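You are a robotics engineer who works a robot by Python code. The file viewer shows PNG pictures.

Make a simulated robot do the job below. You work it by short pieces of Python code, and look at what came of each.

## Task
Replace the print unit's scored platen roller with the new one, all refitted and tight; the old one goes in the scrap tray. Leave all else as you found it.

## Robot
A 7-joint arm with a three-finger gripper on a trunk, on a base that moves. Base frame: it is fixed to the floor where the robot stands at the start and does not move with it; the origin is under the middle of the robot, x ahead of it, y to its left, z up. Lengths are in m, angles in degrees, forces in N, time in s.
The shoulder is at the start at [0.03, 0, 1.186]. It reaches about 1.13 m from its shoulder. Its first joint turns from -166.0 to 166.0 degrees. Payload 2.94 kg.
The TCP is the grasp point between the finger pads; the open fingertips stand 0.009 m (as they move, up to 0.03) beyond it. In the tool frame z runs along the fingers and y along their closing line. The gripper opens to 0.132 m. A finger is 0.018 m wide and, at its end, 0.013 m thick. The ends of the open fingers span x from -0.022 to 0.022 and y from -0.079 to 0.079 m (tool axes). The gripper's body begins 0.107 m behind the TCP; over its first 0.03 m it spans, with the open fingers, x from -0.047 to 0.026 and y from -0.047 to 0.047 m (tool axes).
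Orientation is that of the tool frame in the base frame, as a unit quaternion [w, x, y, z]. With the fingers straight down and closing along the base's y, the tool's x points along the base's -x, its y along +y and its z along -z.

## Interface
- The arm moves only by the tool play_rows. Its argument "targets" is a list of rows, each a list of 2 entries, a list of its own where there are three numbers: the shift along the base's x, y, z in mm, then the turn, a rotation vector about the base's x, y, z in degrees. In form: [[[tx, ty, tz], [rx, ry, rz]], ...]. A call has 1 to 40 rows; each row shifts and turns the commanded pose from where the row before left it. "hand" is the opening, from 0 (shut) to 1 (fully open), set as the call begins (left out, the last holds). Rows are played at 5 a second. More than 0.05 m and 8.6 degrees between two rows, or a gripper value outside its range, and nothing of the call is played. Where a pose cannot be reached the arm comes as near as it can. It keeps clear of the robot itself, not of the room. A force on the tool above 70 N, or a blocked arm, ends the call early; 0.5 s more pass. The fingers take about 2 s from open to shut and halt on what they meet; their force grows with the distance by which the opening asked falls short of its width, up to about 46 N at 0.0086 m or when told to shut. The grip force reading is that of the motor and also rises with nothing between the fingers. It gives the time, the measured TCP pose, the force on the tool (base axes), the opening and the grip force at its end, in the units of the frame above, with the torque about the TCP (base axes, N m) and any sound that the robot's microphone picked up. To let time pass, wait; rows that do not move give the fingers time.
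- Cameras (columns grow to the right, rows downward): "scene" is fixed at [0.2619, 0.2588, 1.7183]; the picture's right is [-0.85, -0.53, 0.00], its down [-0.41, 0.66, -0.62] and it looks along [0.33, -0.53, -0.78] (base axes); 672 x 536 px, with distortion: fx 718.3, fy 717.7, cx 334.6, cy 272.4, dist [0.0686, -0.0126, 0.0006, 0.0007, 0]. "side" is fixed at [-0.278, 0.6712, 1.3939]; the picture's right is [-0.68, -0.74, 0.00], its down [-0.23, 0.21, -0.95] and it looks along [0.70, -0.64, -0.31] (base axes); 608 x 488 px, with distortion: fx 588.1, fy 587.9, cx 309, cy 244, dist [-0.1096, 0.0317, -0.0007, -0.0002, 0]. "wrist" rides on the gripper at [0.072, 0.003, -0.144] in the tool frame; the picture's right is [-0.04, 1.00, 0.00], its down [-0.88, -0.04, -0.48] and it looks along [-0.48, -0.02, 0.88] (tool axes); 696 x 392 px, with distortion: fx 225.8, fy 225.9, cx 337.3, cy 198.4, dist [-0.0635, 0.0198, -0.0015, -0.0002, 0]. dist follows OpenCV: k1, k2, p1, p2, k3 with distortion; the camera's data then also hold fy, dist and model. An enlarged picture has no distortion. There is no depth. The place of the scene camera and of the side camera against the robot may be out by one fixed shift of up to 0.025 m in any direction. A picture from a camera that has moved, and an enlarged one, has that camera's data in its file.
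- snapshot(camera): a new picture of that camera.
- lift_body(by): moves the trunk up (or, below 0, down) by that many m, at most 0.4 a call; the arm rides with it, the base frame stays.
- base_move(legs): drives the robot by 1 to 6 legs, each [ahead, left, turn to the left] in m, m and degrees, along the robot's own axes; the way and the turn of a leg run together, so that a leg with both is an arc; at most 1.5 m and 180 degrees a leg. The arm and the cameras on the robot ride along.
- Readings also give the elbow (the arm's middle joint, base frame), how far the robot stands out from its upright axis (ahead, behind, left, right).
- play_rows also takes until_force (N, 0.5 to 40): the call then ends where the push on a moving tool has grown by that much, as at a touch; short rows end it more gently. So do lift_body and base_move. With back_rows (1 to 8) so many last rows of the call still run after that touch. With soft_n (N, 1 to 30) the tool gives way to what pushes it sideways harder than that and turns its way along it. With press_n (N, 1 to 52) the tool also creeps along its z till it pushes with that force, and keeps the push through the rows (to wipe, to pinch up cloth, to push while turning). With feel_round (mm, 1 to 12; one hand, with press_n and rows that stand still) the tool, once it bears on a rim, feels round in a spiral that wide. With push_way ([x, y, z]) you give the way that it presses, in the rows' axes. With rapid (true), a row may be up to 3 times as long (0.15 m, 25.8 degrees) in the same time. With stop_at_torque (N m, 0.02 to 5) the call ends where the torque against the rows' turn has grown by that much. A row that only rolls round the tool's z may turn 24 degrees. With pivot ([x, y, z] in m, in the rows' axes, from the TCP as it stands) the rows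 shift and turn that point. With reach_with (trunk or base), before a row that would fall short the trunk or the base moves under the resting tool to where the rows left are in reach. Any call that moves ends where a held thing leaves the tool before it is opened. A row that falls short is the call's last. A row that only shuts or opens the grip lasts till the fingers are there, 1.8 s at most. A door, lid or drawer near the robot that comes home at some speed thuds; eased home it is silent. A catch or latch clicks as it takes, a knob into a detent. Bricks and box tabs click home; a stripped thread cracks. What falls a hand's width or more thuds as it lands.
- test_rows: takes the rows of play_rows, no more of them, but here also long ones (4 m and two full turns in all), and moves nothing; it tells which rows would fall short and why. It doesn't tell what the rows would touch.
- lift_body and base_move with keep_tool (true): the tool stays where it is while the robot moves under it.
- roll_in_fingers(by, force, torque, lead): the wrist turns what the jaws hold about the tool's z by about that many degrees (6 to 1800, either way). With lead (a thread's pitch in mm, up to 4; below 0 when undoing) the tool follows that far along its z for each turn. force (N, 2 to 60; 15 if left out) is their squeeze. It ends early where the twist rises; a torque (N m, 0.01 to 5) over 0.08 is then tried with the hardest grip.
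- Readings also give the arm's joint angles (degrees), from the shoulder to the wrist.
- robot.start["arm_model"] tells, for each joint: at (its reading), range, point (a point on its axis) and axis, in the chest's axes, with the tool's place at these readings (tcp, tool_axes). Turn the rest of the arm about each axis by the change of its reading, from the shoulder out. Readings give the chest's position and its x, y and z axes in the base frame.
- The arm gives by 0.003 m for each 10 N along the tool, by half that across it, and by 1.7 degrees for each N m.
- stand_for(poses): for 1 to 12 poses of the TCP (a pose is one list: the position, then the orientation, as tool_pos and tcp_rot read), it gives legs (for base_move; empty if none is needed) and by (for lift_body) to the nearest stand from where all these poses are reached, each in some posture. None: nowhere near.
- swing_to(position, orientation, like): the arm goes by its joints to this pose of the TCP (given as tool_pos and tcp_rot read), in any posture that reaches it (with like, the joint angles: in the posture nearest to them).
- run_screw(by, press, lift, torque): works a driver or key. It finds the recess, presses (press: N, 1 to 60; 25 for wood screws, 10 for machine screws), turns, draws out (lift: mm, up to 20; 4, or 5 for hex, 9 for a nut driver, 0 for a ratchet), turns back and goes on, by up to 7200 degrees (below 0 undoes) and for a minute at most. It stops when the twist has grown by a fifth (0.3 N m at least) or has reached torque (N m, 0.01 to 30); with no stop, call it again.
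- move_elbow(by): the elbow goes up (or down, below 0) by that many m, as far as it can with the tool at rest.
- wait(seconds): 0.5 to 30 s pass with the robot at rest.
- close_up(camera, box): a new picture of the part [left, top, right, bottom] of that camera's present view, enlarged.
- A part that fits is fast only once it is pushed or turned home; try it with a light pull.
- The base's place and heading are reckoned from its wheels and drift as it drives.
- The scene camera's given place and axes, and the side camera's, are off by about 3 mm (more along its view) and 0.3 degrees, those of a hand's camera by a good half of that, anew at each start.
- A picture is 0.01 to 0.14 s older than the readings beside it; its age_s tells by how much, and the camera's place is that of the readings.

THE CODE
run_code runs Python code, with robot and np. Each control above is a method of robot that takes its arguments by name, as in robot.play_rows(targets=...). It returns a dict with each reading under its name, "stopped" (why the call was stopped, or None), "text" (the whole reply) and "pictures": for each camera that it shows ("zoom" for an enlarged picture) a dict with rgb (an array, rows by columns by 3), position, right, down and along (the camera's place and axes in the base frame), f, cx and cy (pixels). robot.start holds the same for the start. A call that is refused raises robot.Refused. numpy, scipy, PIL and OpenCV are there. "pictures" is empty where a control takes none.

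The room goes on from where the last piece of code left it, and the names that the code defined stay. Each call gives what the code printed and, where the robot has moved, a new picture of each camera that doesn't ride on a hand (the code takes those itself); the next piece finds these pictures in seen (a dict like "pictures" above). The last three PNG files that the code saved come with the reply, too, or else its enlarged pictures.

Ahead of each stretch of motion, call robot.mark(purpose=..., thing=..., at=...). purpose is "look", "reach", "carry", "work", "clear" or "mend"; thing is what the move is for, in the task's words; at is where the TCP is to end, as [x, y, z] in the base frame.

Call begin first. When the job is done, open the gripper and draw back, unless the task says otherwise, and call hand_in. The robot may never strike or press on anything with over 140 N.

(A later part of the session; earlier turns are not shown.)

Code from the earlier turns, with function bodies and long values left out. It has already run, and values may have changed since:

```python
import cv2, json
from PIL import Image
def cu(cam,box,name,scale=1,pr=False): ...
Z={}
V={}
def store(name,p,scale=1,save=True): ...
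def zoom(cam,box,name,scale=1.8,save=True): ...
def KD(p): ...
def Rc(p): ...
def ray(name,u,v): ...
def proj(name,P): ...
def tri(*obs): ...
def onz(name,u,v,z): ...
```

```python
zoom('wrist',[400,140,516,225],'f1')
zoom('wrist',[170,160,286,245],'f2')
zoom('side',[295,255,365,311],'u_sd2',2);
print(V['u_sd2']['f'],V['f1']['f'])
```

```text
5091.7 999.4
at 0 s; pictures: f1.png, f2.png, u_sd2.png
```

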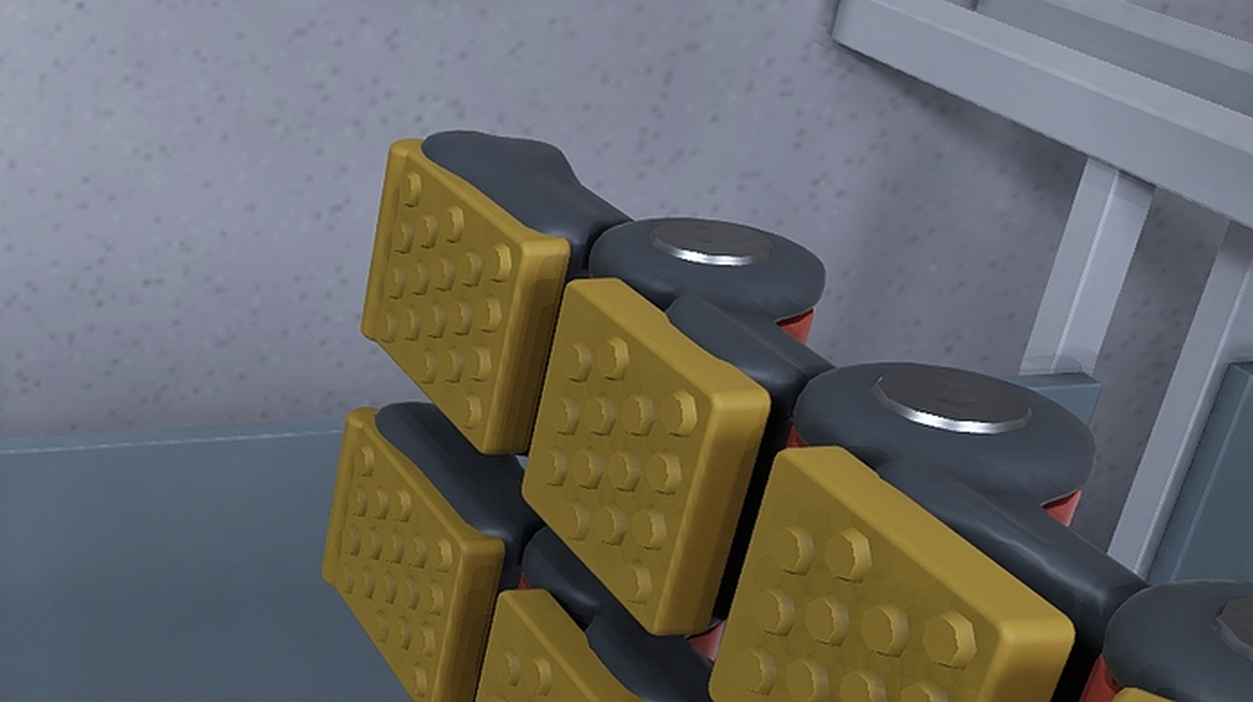

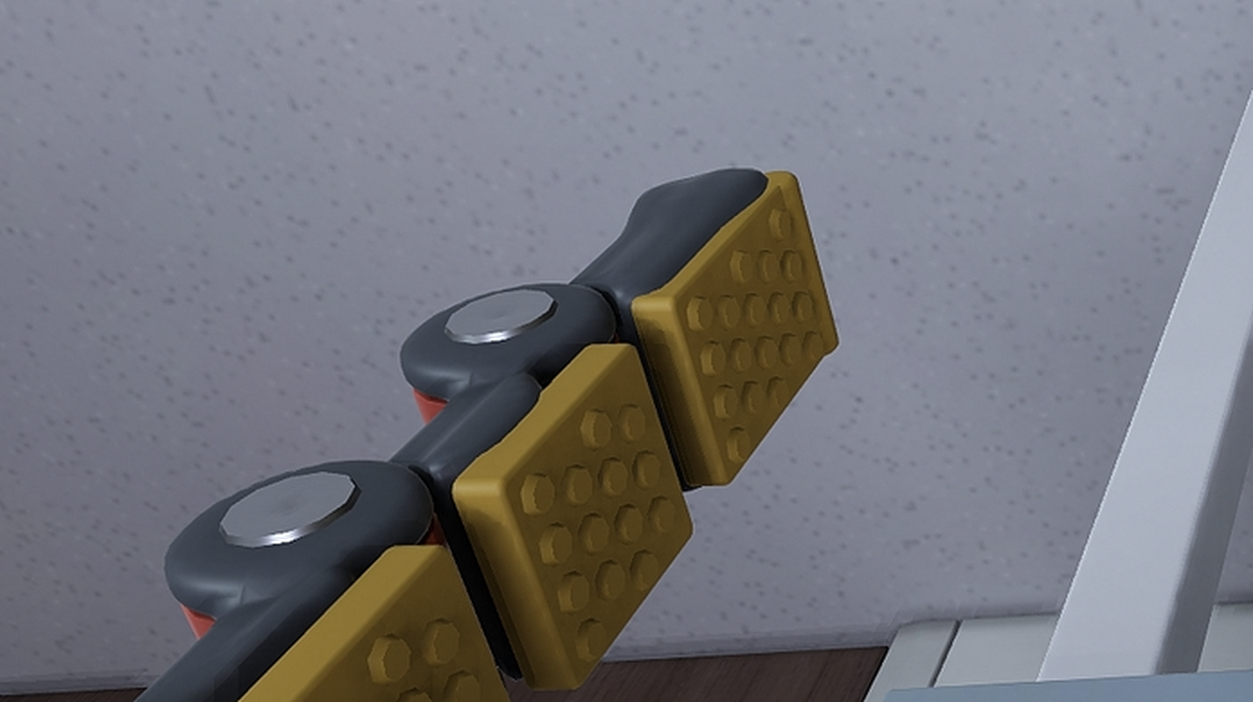

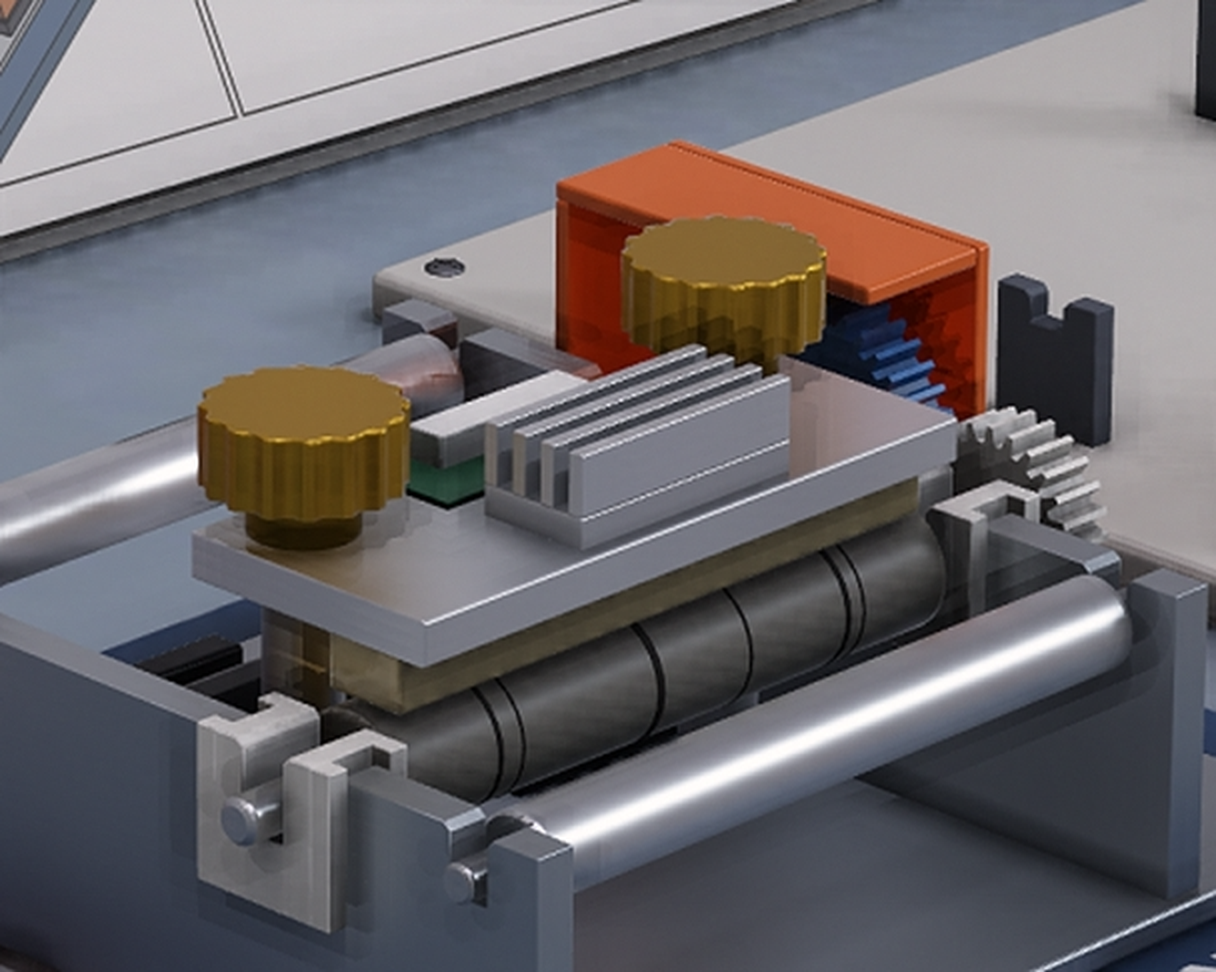

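```python
from scipy.spatial.transform import Rotation as Rot
def q2R(q): return Rot.from_quat([q[1],q[2],q[3],q[0]]).as_matrix()
def R2q(R):
    x,y,z,w=Rot.from_matrix(R).as_quat(); return [w,x,y,z]
S=robot.start; T0=np.array(S['tool_pos']); R0=q2R(S['tcp_rot'])
def tool_on(name,u,v,ax,val,T,R):
    o,d=ray(name,u,v); o=R.T@(o-T); d=R.T@d
    return (o+d*(val-o[ax])/d[ax])*1000
for n,u,v,y in [('f1',392,143,.066),('f1',361,331,.066),('f1',523,238,.066),('f1',485,452,.066),('f1',347,411,.066),('f1',323,577,.066),('f1',570,283,.066),('f1',715,395,.066),('f1',778,452,.066),
   ('f2',797,176,-.066),('f2',838,345,-.066),('f2',672,296,-.066),('f2',725,483,-.066),('f2',632,347,-.066),('f2',503,487,-.066)]:
    print(n,u,v,tool_on(n,u,v,1,y,T0,R0))
for n,u,v,x in [('f1',556,148,.022),('f1',425,148,.022),('f1',825,270,.022),('f1',712,238,.023),('f1',1095,455,.022),('f2',640,200,.009),('f2',402,355,.009),('f2',166,565,.009),('f2',500,312,.010)]:
    print(n,u,v,tool_on(n,u,v,0,x,T0,R0))
for n,o in {
 'nutL':[('u_sc',428,695),('u_sd2',304,404)],
 'nutR':[('u_sc',759,228),('u_sd2',724,251)],
 'head FL top':[('u_sc2',664,421),('u_sd2',424,624)],
 'head FL bot':[('u_sc2',664,443),('u_sd2',424,667)],
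 'head FR top':[('u_sc',1017,353),('u_sd2',956,422)],
 'head BL top':[('u_sc2',376,263),('u_sd2',192,538)],
 'hs FL top':[('u_sc',726,702),('u_sd2',583,456)],
 'hs FL bot':[('u_sc',726,754),('u_sd2',583,548)],
 'hs FR top':[('u_sc',886,467),('u_sd2',789,378)],
 'hs BL top':[('u_sc',607,643),('u_sd2',485,423)],
 'hs BL bot':[('u_sc',608,694),('u_sd2',485,515)],
 'conn FL top':[('u_sc',541,591),('u_sd2',440,437)],
 'strip FL bot':[('u_sc2',632,447),('u_sd2',401,714)],
 'strip BL bot':[('u_sc2',548,402),('u_sd2',332,683)],
 'platen end':[('u_sc2',496,605),('u_sd2',238,823)],
 'guide end':[('u_sc2',751,686),('u_sd2',460,883)],
 'wall top FLo':[('u_sc2',845,697),('u_sd2',537,857)],
 'wall top FLi':[('u_sc2',868,659),('u_sd2',573,845)],
 'bush outer front top':[('u_sc2',594,585),('u_sd2',330,776)],
 'bush outer back top':[('u_sc2',431,497),('u_sd2',197,722)],
 'cover':[('u_sc',880,142),('u_sd2',866,292)],
}.items(): print(n,*tri(*o))
```

```text
f1 392 143 [19.6945 66.      7.5262]
f1 361 331 [ 1.8696 66.      7.7757]
f1 523 238 [ 20.7426  66.     -18.2403]
f1 485 452 [  3.3421  66.     -18.9747]
f1 347 411 [-6.4235 66.      8.0724]
f1 323 577 [-24.3267  66.       7.5424]
f1 570 283 [ 20.3515  66.     -26.0165]
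f1 715 395 [ 20.8383  66.     -45.0725]
f1 778 452 [ 20.5773  66.     -52.0359]
f2 797 176 [  7.1959 -66.       6.9319]
f2 838 345 [-10.1259 -66.       6.3652]
f2 672 296 [  8.7394 -66.     -19.386 ]
f2 725 483 [ -8.2627 -66.     -19.9867]
f2 632 347 [  8.3547 -66.     -26.7683]
f2 503 487 [  8.656  -66.     -45.7778]
f1 556 148 [22.     75.2487 -2.2605]
f1 425 148 [22.     65.2634 -0.863 ]
f1 825 270 [ 22.      81.1998 -29.4333]
f1 712 238 [ 23.      75.5379 -25.3364]
f1 1095 455 [ 22.      80.3104 -56.36  ]
f2 640 200 [  9.     -76.4022  -1.1577]
f2 402 355 [  9.     -82.5242 -27.7894]
f2 166 565 [  9.     -82.7667 -53.6806]
f2 500 312 [ 10.     -77.0985 -23.4149]
nutL [ 0.532  -0.0841  0.9569] [0.31 0.31]
nutR [ 0.5338 -0.1558  0.9572] [0.11 0.11]
head FL top [ 0.5017 -0.0745  0.9412] [0.45 0.45]
head FL bot [ 0.5019 -0.0746  0.9358] [0.52 0.52]
head FR top [ 0.5045 -0.1661  0.9407] [0.19 0.19]
head BL top [ 0.5405 -0.0742  0.9403] [0.25 0.25]
hs FL top [ 0.5043 -0.1026  0.9536] [0.32 0.32]
hs FL bot [ 0.5043 -0.1025  0.9421] [0.47 0.47]
hs FR top [ 0.5053 -0.1379  0.9536] [0.15 0.15]
hs BL top [ 0.5199 -0.1019  0.9533] [0.24 0.24]
hs BL bot [ 0.52   -0.102   0.9416] [0.36 0.36]
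conn FL top [ 0.5323 -0.1067  0.9466] [0.15 0.15]
strip FL bot [ 0.507  -0.0757  0.928 ] [0.64 0.64]
strip BL bot [ 0.5179 -0.0751  0.9286] [0.61 0.61]
platen end [ 0.512  -0.0549  0.919 ] [0.55 0.55]
guide end [ 0.4823 -0.0617  0.9192] [0.57 0.57]
wall top FLo [ 0.4712 -0.0633  0.9256] [0.3 0.3]
wall top FLi [ 0.4714 -0.0688  0.9253] [0.54 0.54]
bush outer front top [ 0.5017 -0.0597  0.9267] [0.55 0.55]
bush outer back top [ 0.5232 -0.0589  0.9268] [0.45 0.45]
cover [ 0.5322 -0.1794  0.9463] [0.14 0.14]
at 0 s; pictures: none, as the robot has not moved
```

```python
zoom('wrist',[262,255,378,320],'wa')
zoom('wrist',[385,250,501,315],'wb')
zoom('wrist',[480,255,596,345],'wc');
```

```text
at 0 s; pictures: wa.png, wb.png, wc.png
```

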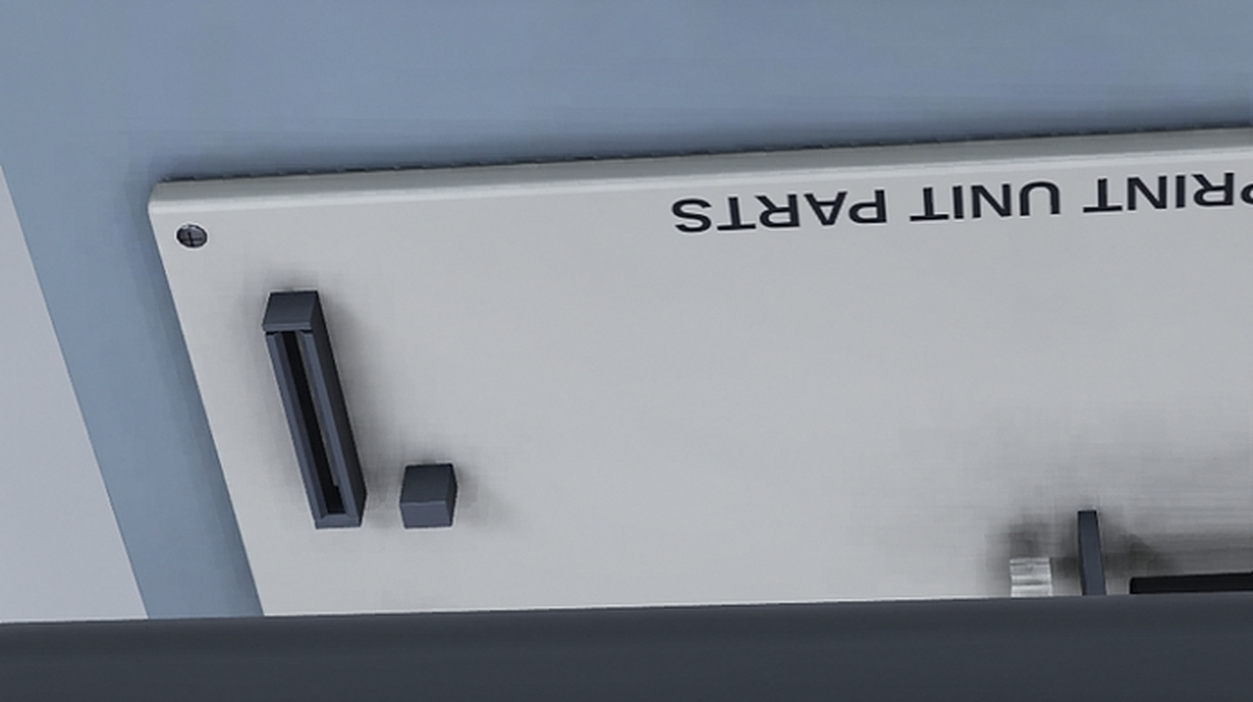

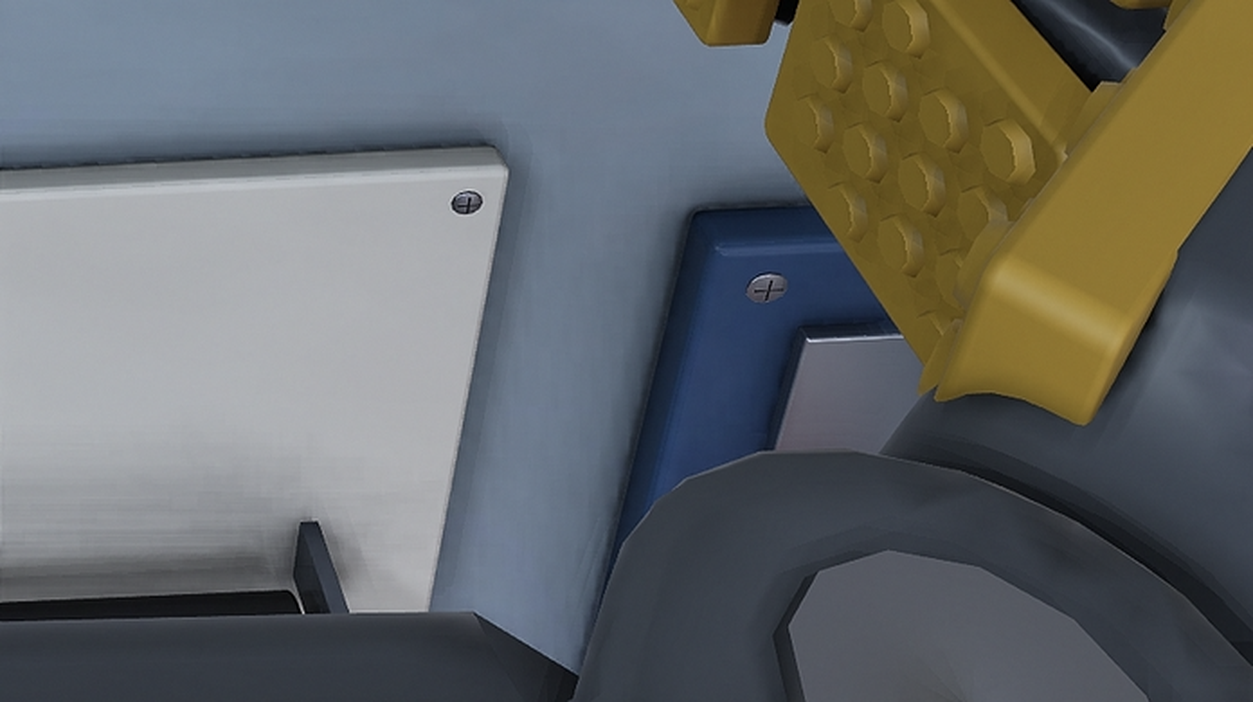

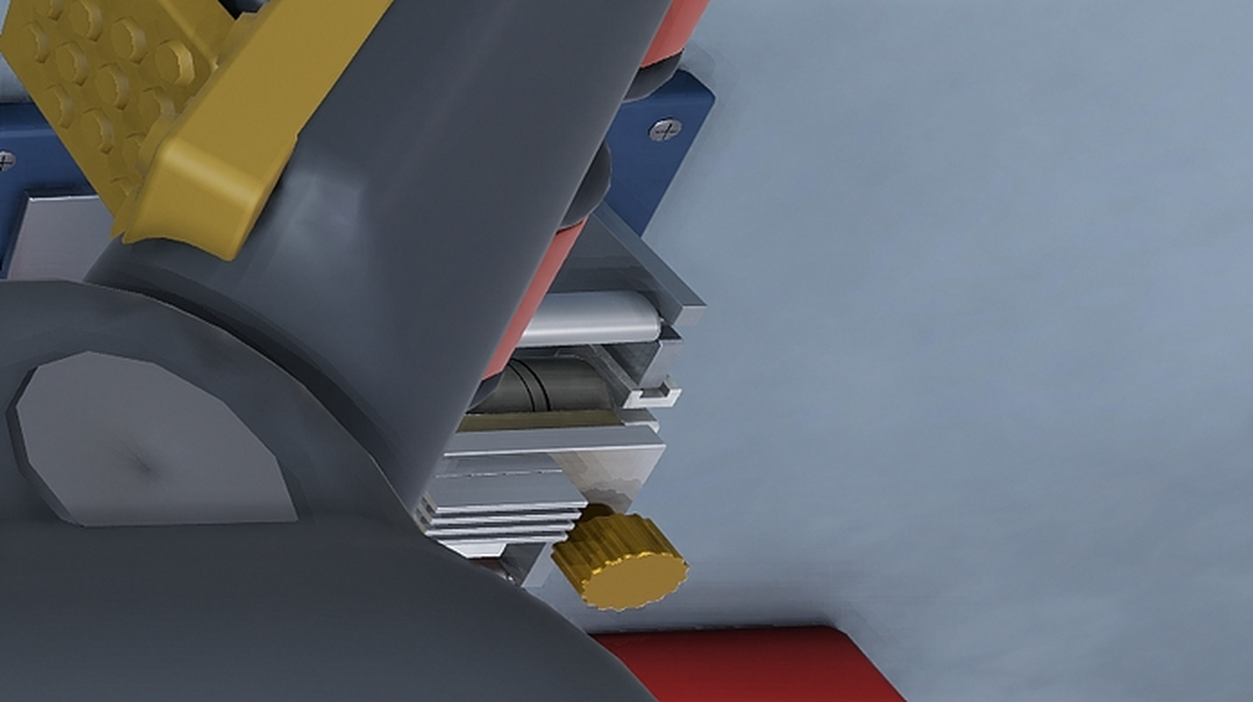

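```python
from scipy.optimize import least_squares
pts={'board FR':([0.4473,-0.5772,0.881],('wa',192,236)),'board FL':([0.4402,-0.2774,0.8797],('wb',467,202)),
 'screw FR':([0.4616,-0.2176,0.8834],('wb',767,289)),'screw FL':([0.4575,-0.0431,0.8831],('wc',666,129)),
 'nutL':([0.532,-0.0841,0.957],('wc',636,581)),'headFL':([0.5017,-0.0745,0.9412],('wc',665,446))}
def res(s):
    r=[]
    for P,o in pts.values():
        c,d=ray(*o); r+=list(np.cross(np.array(P)+s-c,d)*1000)
    return r
f=least_squares(res,np.zeros(3)); print(f.x,np.round(f.fun,1)); SH=f.x
zoom('scene',[0,310,190,490],'tray_sc'); zoom('side',[140,250,260,330],'tray_sd');
zoom('side',[222,210,272,250],'stud',2)
```

```text
[ 0.0036 -0.0189 -0.0061] [ 0.7  1.1  0.3 -0.6  0.3 -0.5 -0.4 -0.2 -0.6 -0.3 -0.  -0.4  0.9 -0.4  1.1  0.4 -0.7 -0.4]
at 0 s; pictures: tray_sc.png, tray_sd.png, stud.png
```

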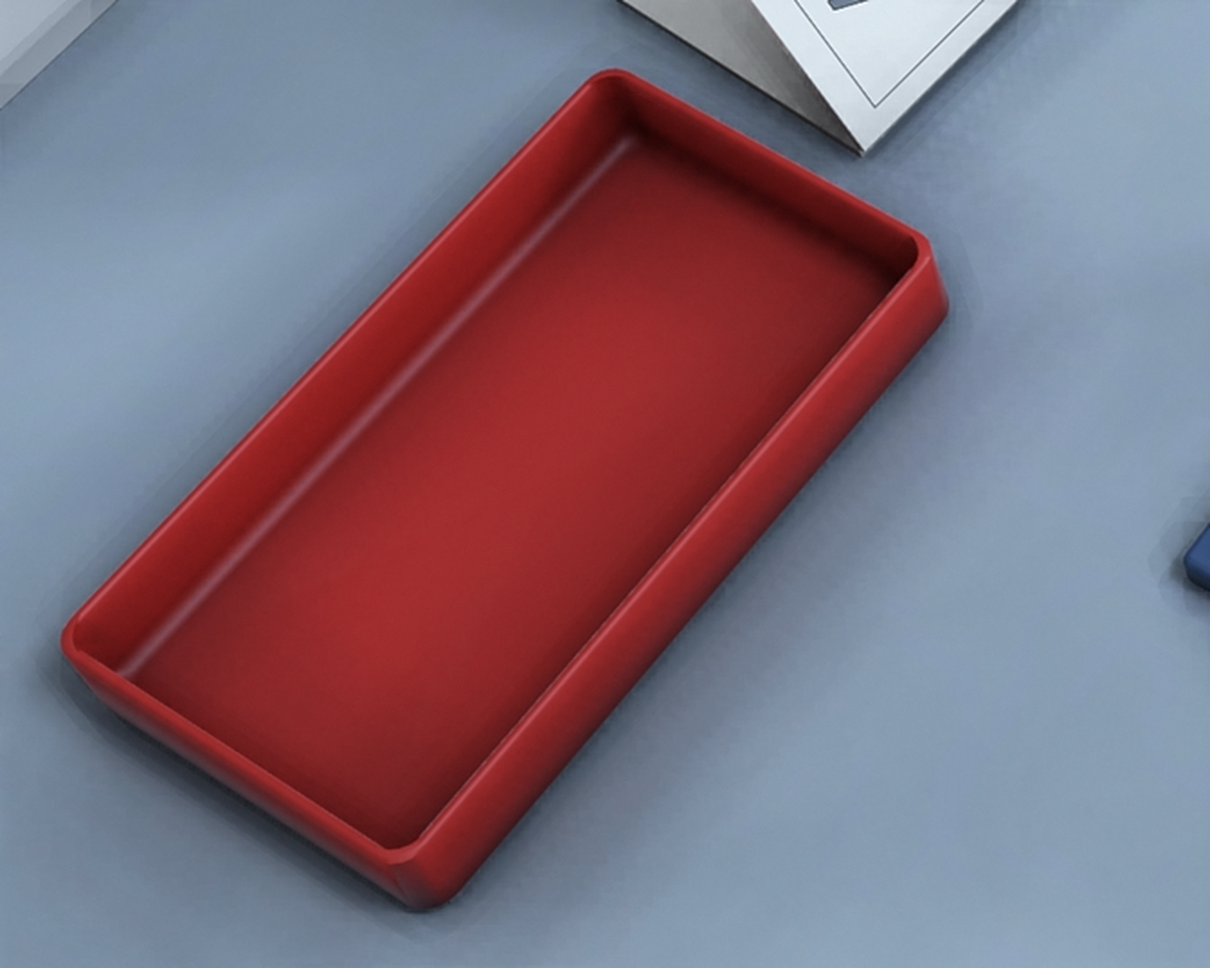

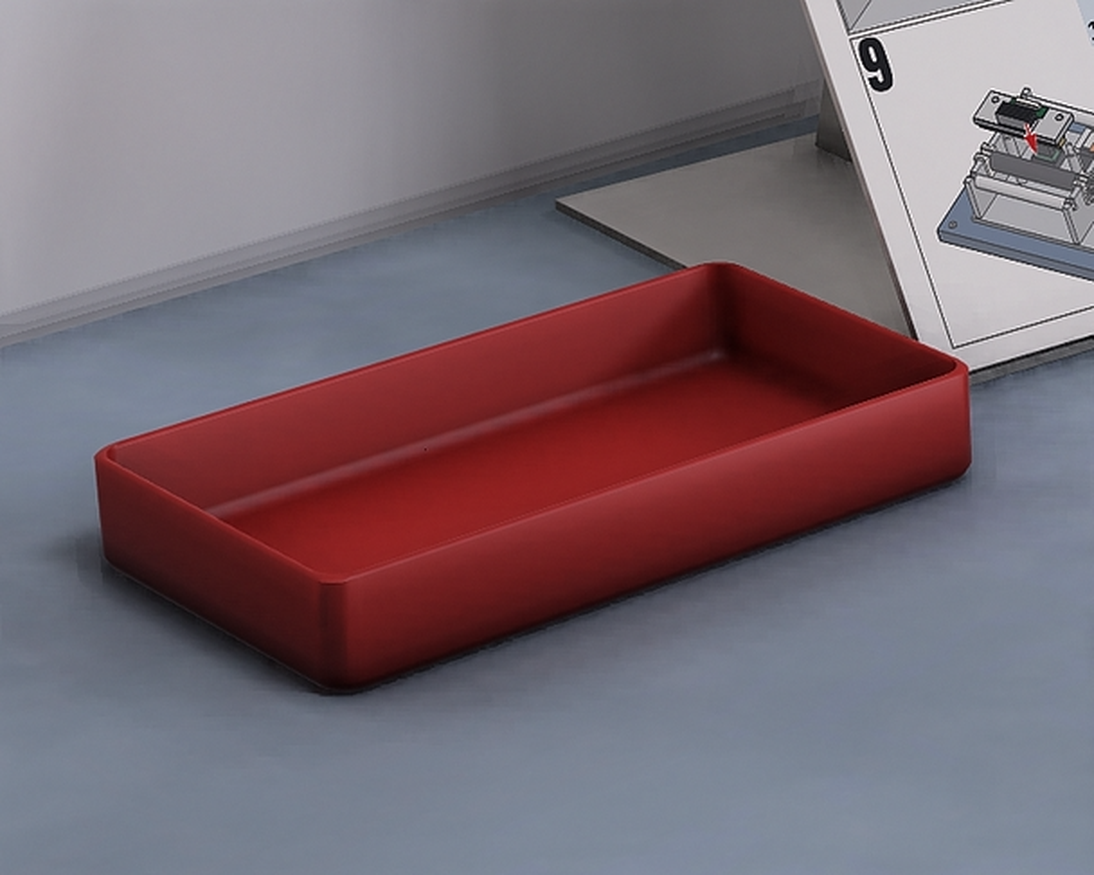

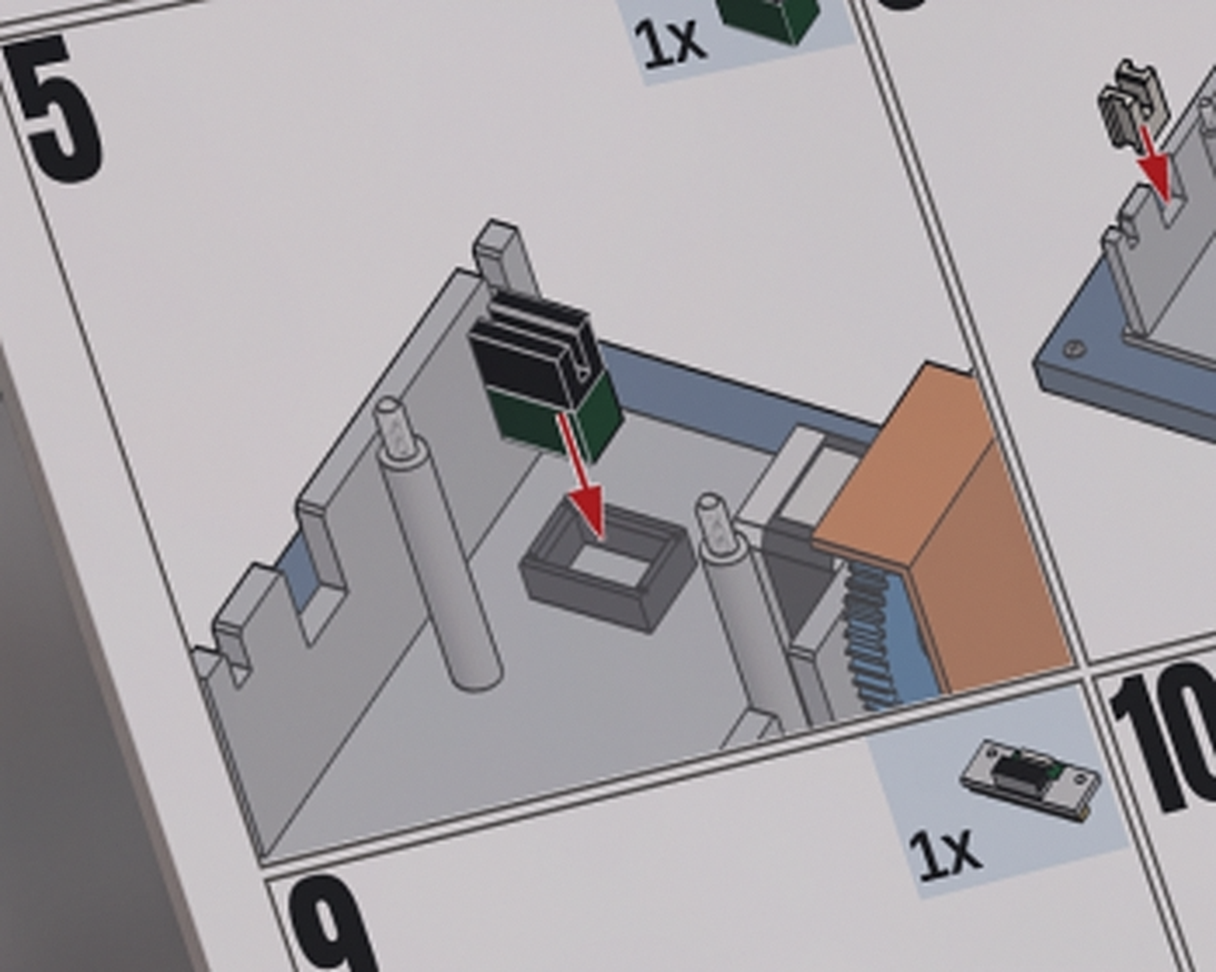

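```python
for n,o in {'FL':[('tray_sc',405,855),('tray_sd',332,584)],'FR':[('tray_sc',928,245),('tray_sd',963,367)],'BR':[('tray_sc',610,72),('tray_sd',722,264)],'BL':[('tray_sc',66,642),('tray_sd',98,456)],'FLbot':[('tray_sc',432,908),('tray_sd',335,692)]}.items():
    P,e=tri(*o); print('tray',n,P+SH,e)
for n,o in {'bar L top front':[('pa',131,451),('p_sd',280,290)],'bar L top back':[('pa',98,440),('p_sd',269,286)],'bar R top front':[('pa',350,180),('p_sd',406,243)],'bar L bot front':[('pa',130,485),('p_sd',280,307)]}.items():
    P,e=tri(*o); print(n,P+SH,e)
def Rphi(phi):
    a=np.radians(phi); y=np.array([np.cos(a),np.sin(a),0]); z=np.array([0,0,-1.]); return np.column_stack([np.cross(y,z),y,z])
def phi_of(R): return np.degrees(np.arctan2(R[1,1],R[0,1]))
class St: pass
st=St(); st.T=T0.copy(); st.R=R0.copy(); st.last=S
LOG=[]
def upd(r,pr=True):
    st.last=r; st.T=np.array(r['tool_pos'],float); st.R=q2R(r['tcp_rot']); LOG.append({k:v for k,v in r.items() if k!='pictures'})
    if pr: print(f"t={r['clock']} T={st.T} phi={phi_of(st.R):.2f} zax={st.R[:,2]} F={np.array(r['ft_force'])} M={np.array(r['ft_torque'])} gap={r['finger_gap']} gf={r['grasp_force']} stop={r['stopped']} j7={r['joint angles'][6]}")
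    return r
def plan(ctrl,R1=None,vmax=0.04,wmax=7.5,T=None,R=None,nmin=2,rot=(0,1)):
    """rows along a Bezier curve from the present pose through control points ctrl, eased at both ends"""
    T=st.T if T is None else T; R=st.R if R is None else R
    P=[np.array(T,float)]+[np.array(c,float) for c in ctrl]
    t=np.linspace(0,1,400)[:,None]; Q=[np.tile(p,(400,1)) for p in P]
    while len(Q)>1: Q=[(1-t)*a+t*b for a,b in zip(Q[:-1],Q[1:])]
    C=Q[0]; s=np.r_[0,np.cumsum(np.linalg.norm(np.diff(C,axis=0),axis=1))]; L=s[-1]
    rv=np.zeros(3) if R1 is None else Rot.from_matrix(R1@R.T).as_rotvec(degrees=True)
    for n in range(nmin,41):
        k=np.arange(n)+.5; w=np.minimum(1,np.minimum(k,n-k)/min(2.5,n/2)); u=np.r_[0,np.cumsum(w)]/w.sum()
        X=np.column_stack([np.interp(u*L,s,C[:,i]) for i in range(3)]) if L>1e-6 else np.tile(P[0],(n+1,1))
        a=np.clip((u-rot[0])/(rot[1]-rot[0]),0,1)
        if np.linalg.norm(np.diff(X,axis=0),axis=1).max()<=vmax and np.diff(a).max()*np.linalg.norm(rv)<=wmax: break
    return [[list(map(float,d*1000)),list(map(float,rv*da))] for d,da in zip(np.diff(X,axis=0),np.diff(a))]
def play(rows,**k):
    r=robot.play_rows(targets=rows,**k); upd(r); return r
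ZR=[[0,0,0],[0,0,0]]
nutR=np.array([0.5338,-0.1558,0.957])+SH; nutL=np.array([0.532,-0.0841,0.957])+SH
print(nutR,nutL)
for ph in (1.35,181.35):
  print(robot.stand_for(poses=[[list(p),R2q(Rphi(ph))] for p in [(0.535,-0.175,0.98),(0.65,-0.52,0.90),(0.74,0.04,0.90),(0.545,-0.37,0.91),(0.48,-0.33,0.91)]])['text'])
rows=plan([(0.36,-0.30,1.06),(nutR[0],nutR[1],1.07),(nutR[0],nutR[1],1.01)],Rphi(-15))
print(len(rows)); print(robot.test_rows(targets=rows)['text'])
```

```text
tray FL [0.7236 0.1069 0.8899] [0.64 0.64]
tray FR [ 0.728  -0.076   0.8918] [0.05 0.05]
tray BR [ 0.8309 -0.0734  0.8912] [0.35 0.35]
tray BL [0.8267 0.1105 0.8905] [0.88 0.88]
tray FLbot [0.7239 0.1083 0.8632] [0.89 0.89]
bar L top front [ 0.6749 -0.4833  0.8789] [1.25 1.25]
bar L top back [ 0.68   -0.4829  0.879 ] [0.85 0.85]
bar R top front [ 0.6755 -0.5513  0.8803] [1.01 1.01]
bar L bot front [ 0.674  -0.4822  0.8731] [1. 1.]
[ 0.5374 -0.1747  0.9509] [ 0.5356 -0.103   0.9509]
Traceback (most recent call last):
  File "code11", line 36, in <module>
    print(robot.stand_for(poses=[[list(p),R2q(Rphi(ph))] for p in [(0.535,-0.175,0.98),(0.65,-0.52,0.90),(0.74,0.04,0.90),(0.545,-0.37,0.91),(0.48,-0.33,0.91)]])['text'])
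          ~~~~~~~~~~~~~~~^^^^^^^^^^^^^^^^^^^^^^^^^^^^^^^^^^^^^^^^^^^^^^^^^^^^^^^^^^^^^^^^^^^^^^^^^^^^^^^^^^^^^^^^^^^^^^^^^^^^^^^^^^^^^^^^^^^^^^^^^^^^^^^^^^^^^^^^
Refused: a pose must be a list of 7 entries
at 0 s; pictures: none, as the robot has not moved
```

```python
for ph in (1.35,181.35):
  print(robot.stand_for(poses=[[float(a) for a in list(p)+R2q(Rphi(ph))] for p in [(0.535,-0.175,0.98),(0.67,-0.52,0.90),(0.777,0.017,0.90),(0.545,-0.37,0.91),(0.48,-0.33,0.91)]]))
rows=plan([(0.36,-0.30,1.06),(nutR[0],nutR[1],1.07),(nutR[0],nutR[1],1.01)],Rphi(-15))
print(len(rows)); print(robot.test_rows(targets=rows)['text'])
```

```text
{'stopped': None, 'text': 'legs: [[0.15, -0.075, 0.0]]\nby: 0.0', 'legs': [[0.15, -0.075, 0.0]], 'by': 0.0, 'pictures': {}}
{'stopped': None, 'text': 'legs: [[0.15, -0.075, 0.0]]\nby: 0.0', 'legs': [[0.15, -0.075, 0.0]], 'by': 0.0, 'pictures': {}}
17
every row is in reach
at 0 s; pictures: scene, side
```

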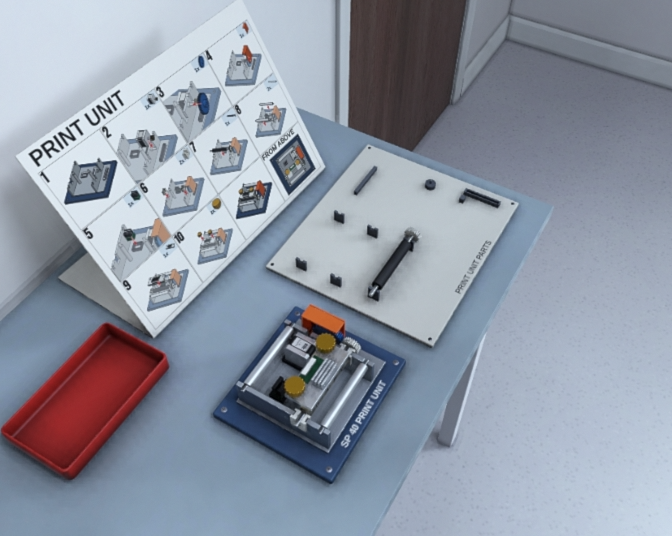

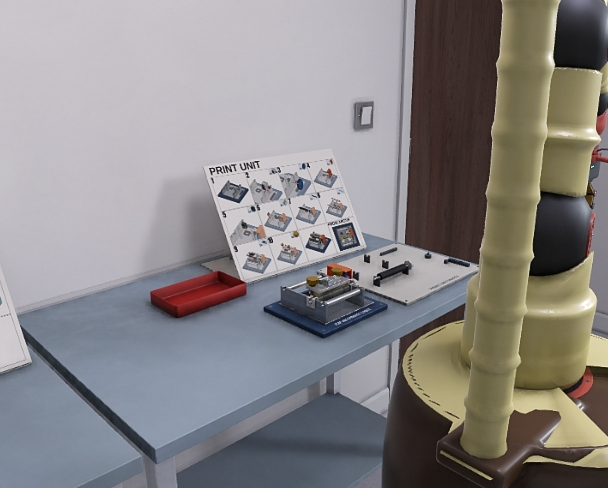

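```python
def test_pose(p,R):
    rv=Rot.from_matrix(R@st.R.T).as_rotvec(degrees=True)
    return robot.test_rows(targets=[[list(map(float,(np.array(p)-st.T)*1000)),list(map(float,rv))]])['text']
for p in [(0.535,-0.175,0.94),(0.67,-0.52,0.90),(0.66,-0.52,0.95),(0.777,0.017,0.90),(0.777,0.017,0.97),(0.545,-0.37,0.91),(0.48,-0.33,0.91)]:
    print(p,test_pose(p,Rphi(1.35)))
```

```text
(0.535, -0.175, 0.94) every row is in reach
(0.67, -0.52, 0.9) every row is in reach
(0.66, -0.52, 0.95) every row is in reach
(0.777, 0.017, 0.9) every row is in reach
(0.777, 0.017, 0.97) every row is in reach
(0.545, -0.37, 0.91) every row is in reach
(0.48, -0.33, 0.91) every row is in reach
at 0 s; pictures: scene, side
```

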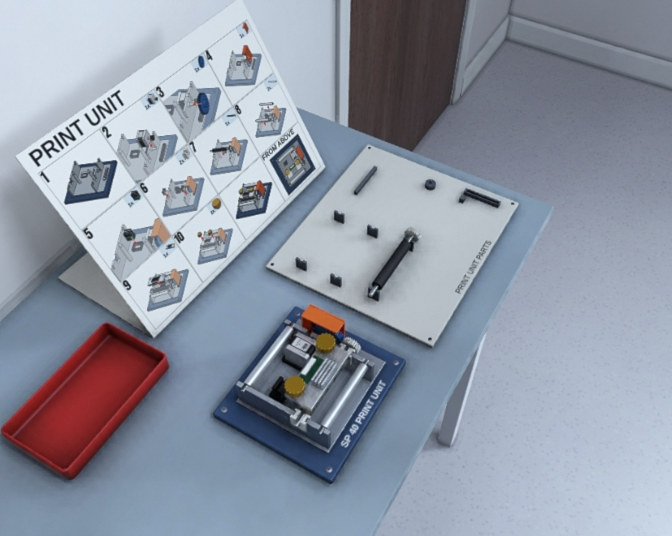

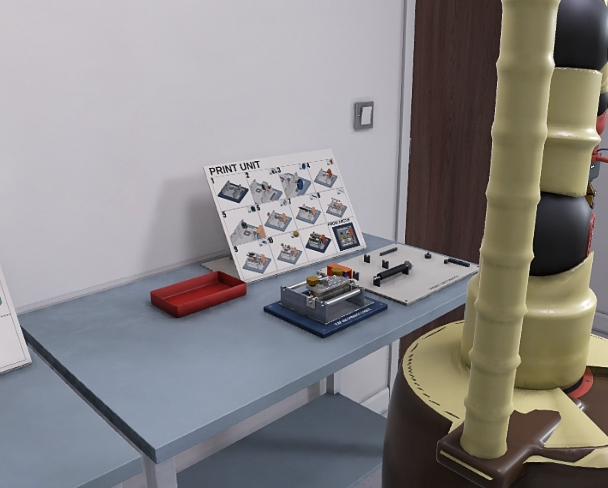

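```python
robot.mark(purpose="reach",thing="right thumb nut of the print head",at=[float(nutR[0]),float(nutR[1]),1.005])
rows=plan([(0.36,-0.30,1.06),(nutR[0],nutR[1],1.07),(nutR[0],nutR[1],1.005)],Rphi(-15))
r=play(rows,hand=0.27); print(r['text'])
store('w1',robot.snapshot(camera='wrist')['pictures']['wrist'],1.8)
zoom('side',[270,220,380,308],'sd1')
zoom('scene',[265,270,385,366],'sc1');
```

```text
t=3.9 T=[ 0.5382 -0.1726  1.0052] phi=-15.11 zax=[-0.0016 -0.0012 -1.    ] F=[-0.1  0.3  0.3] M=[-0.01  0.03  0.  ] gap=0.0362 gf=0.1 stop=None j7=86.3
clock: 3.9
tool_pos: [0.5382, -0.1726, 1.0052]
tcp_rot: [0.0, 0.794, 0.608, -0.001]
ft_force: [-0.1, 0.3, 0.3]
ft_torque: [-0.01, 0.03, 0.0]
finger_gap: 0.0362
grasp_force: 0.1
joint angles: [18.9, 13.0, 26.1, 98.2, -0.1, 42.7, 86.3]
elbow: [0.2435, -0.0736, 1.5503]
joints allow a turn about the tool's z of: [80.0, -250.0]
trunk travel left (down, up): [-0.25, 0.29]
robot x, y, heading: [-0.0015, -0.0002, -0.0]
stands out: [0.603, 0.27, 0.27, 0.27]
chest position: [0.0049, -0.0001, 1.1856]
chest axes: [[1.0, 0.0, -0.0041], [0.0, 1.0, 0.0003], [0.0041, -0.0003, 1.0]]
at 4 s; pictures: scene, side, w1.png, sd1.png, sc1.png
```

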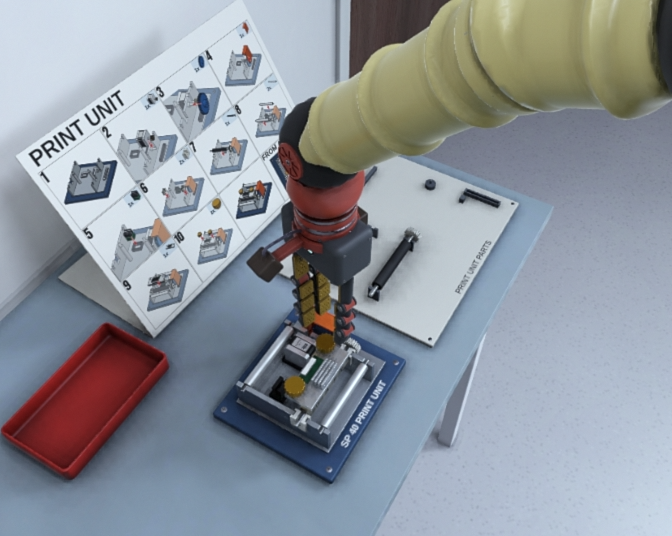

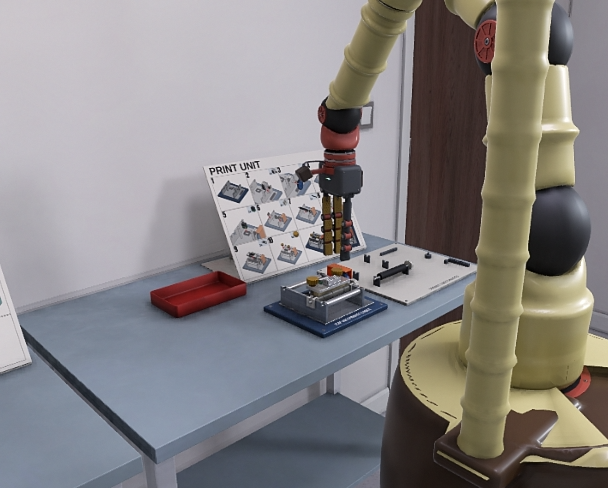

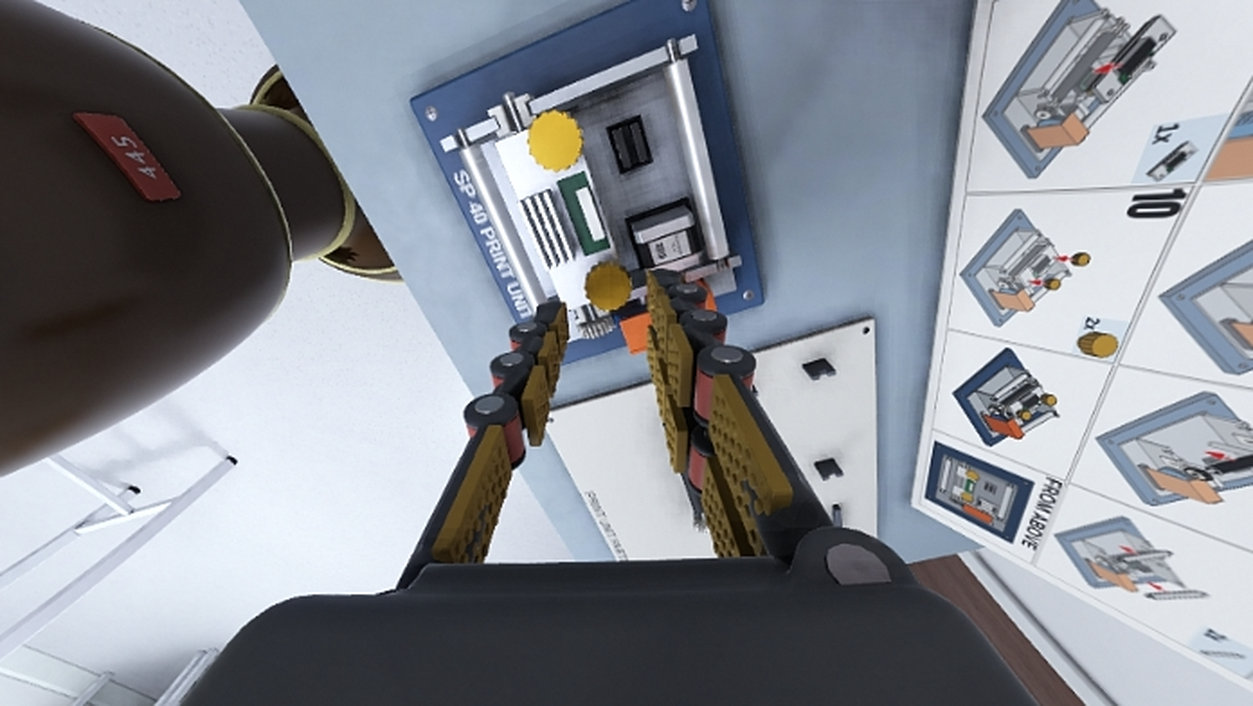

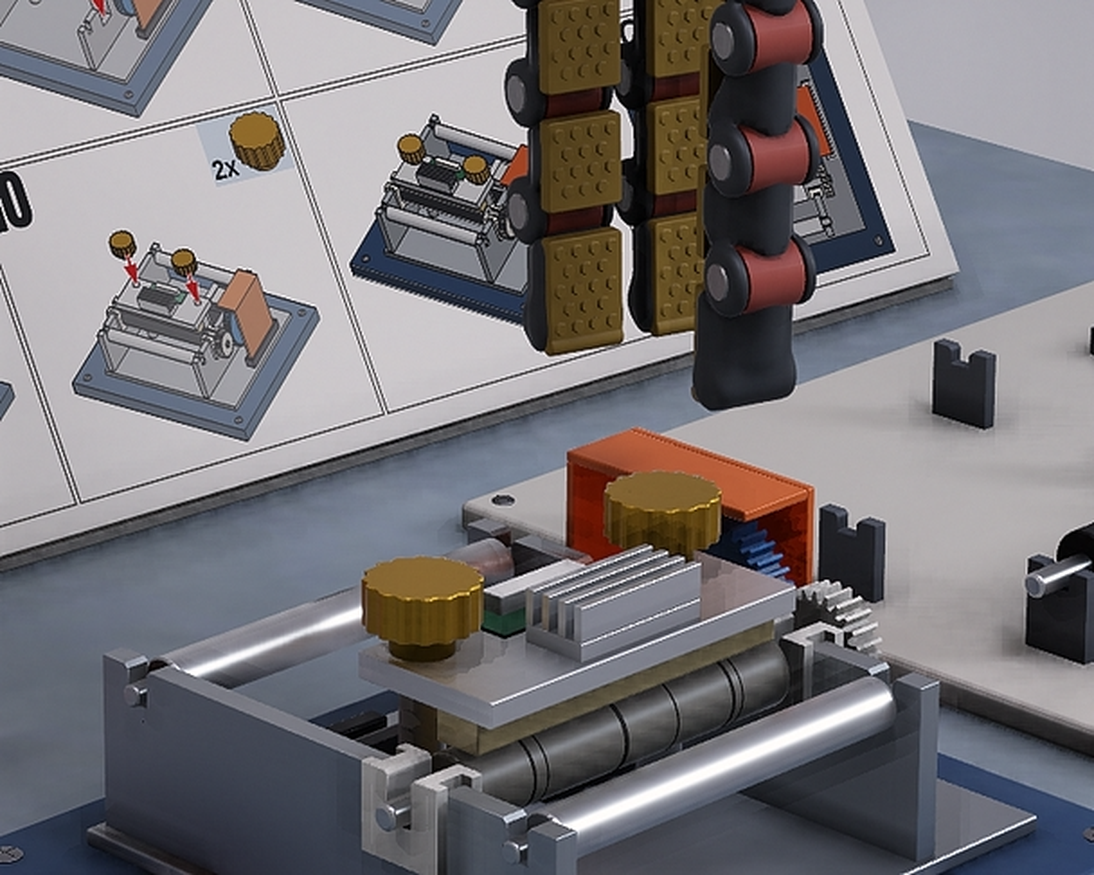

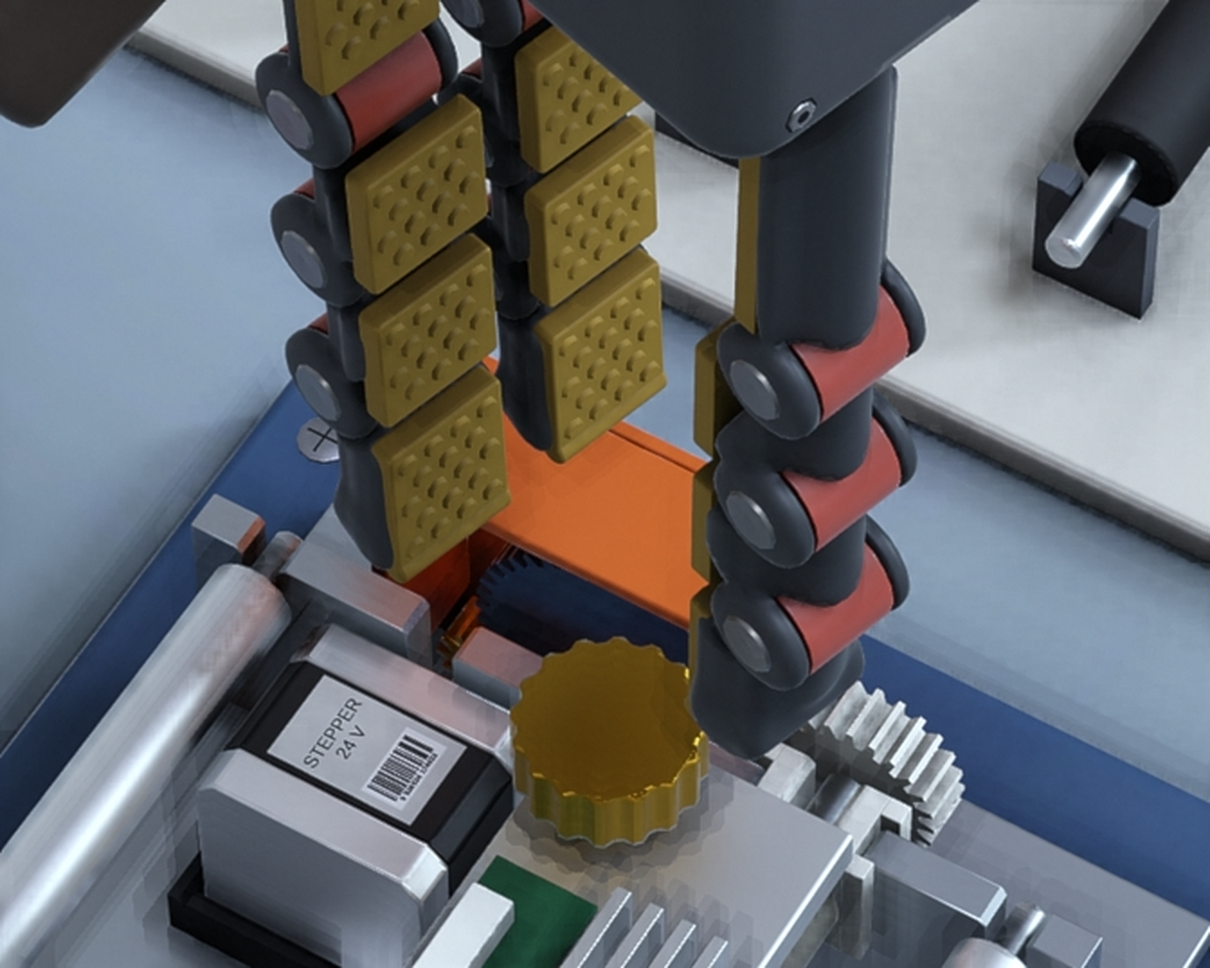

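```python
T1=st.T.copy();R1=st.R.copy()
for n,o in {'padA tip +x':[('sc1',403,583),('sd1',552,353)],'padA tip -x':[('sc1',511,503),('sd1',623,343)],'padB tip +x':[('sc1',560,462),('sd1',657,335)],
  'padA top +x':[('sc1',392,444),('sd1',548,238)],'padA top -x':[('sc1',499,376),('sd1',621,228)],'nutR':[('sc1',609,722),('sd1',662,491)]}.items():
    P,e=tri(*o); print(n,P,e,'tool',R1.T@(P+SH-T1)*1000)
zoom('wrist',[280,130,396,196],'w1a')
zoom('wrist',[225,45,345,115],'w1b')
zoom('wrist',[250,85,410,195],'w1c');
```

```text
padA tip +x [ 0.5553 -0.1434  0.9857] [0.09 0.09] tool [15.407  17.3387 25.6005]
padA tip -x [ 0.5509 -0.1605  0.985 ] [0.11 0.11] tool [-2.2571 17.5861 26.2797]
padB tip +x [ 0.5489 -0.1687  0.9854] [0.05 0.05] tool [-10.6842  17.816   25.921 ]
padA top +x [ 0.5579 -0.1454  1.0103] [0.55 0.55] tool [14.1584 20.3694  0.9619]
padA top -x [ 0.5522 -0.1608  1.0104] [0.13 0.13] tool [-2.2322 18.8897  0.8826]
nutR [ 0.5332 -0.1549  0.9577] [0.04 0.04] tool [-1.3574 -0.936  53.6291]
at 4 s; pictures: w1a.png, w1b.png, w1c.png
```

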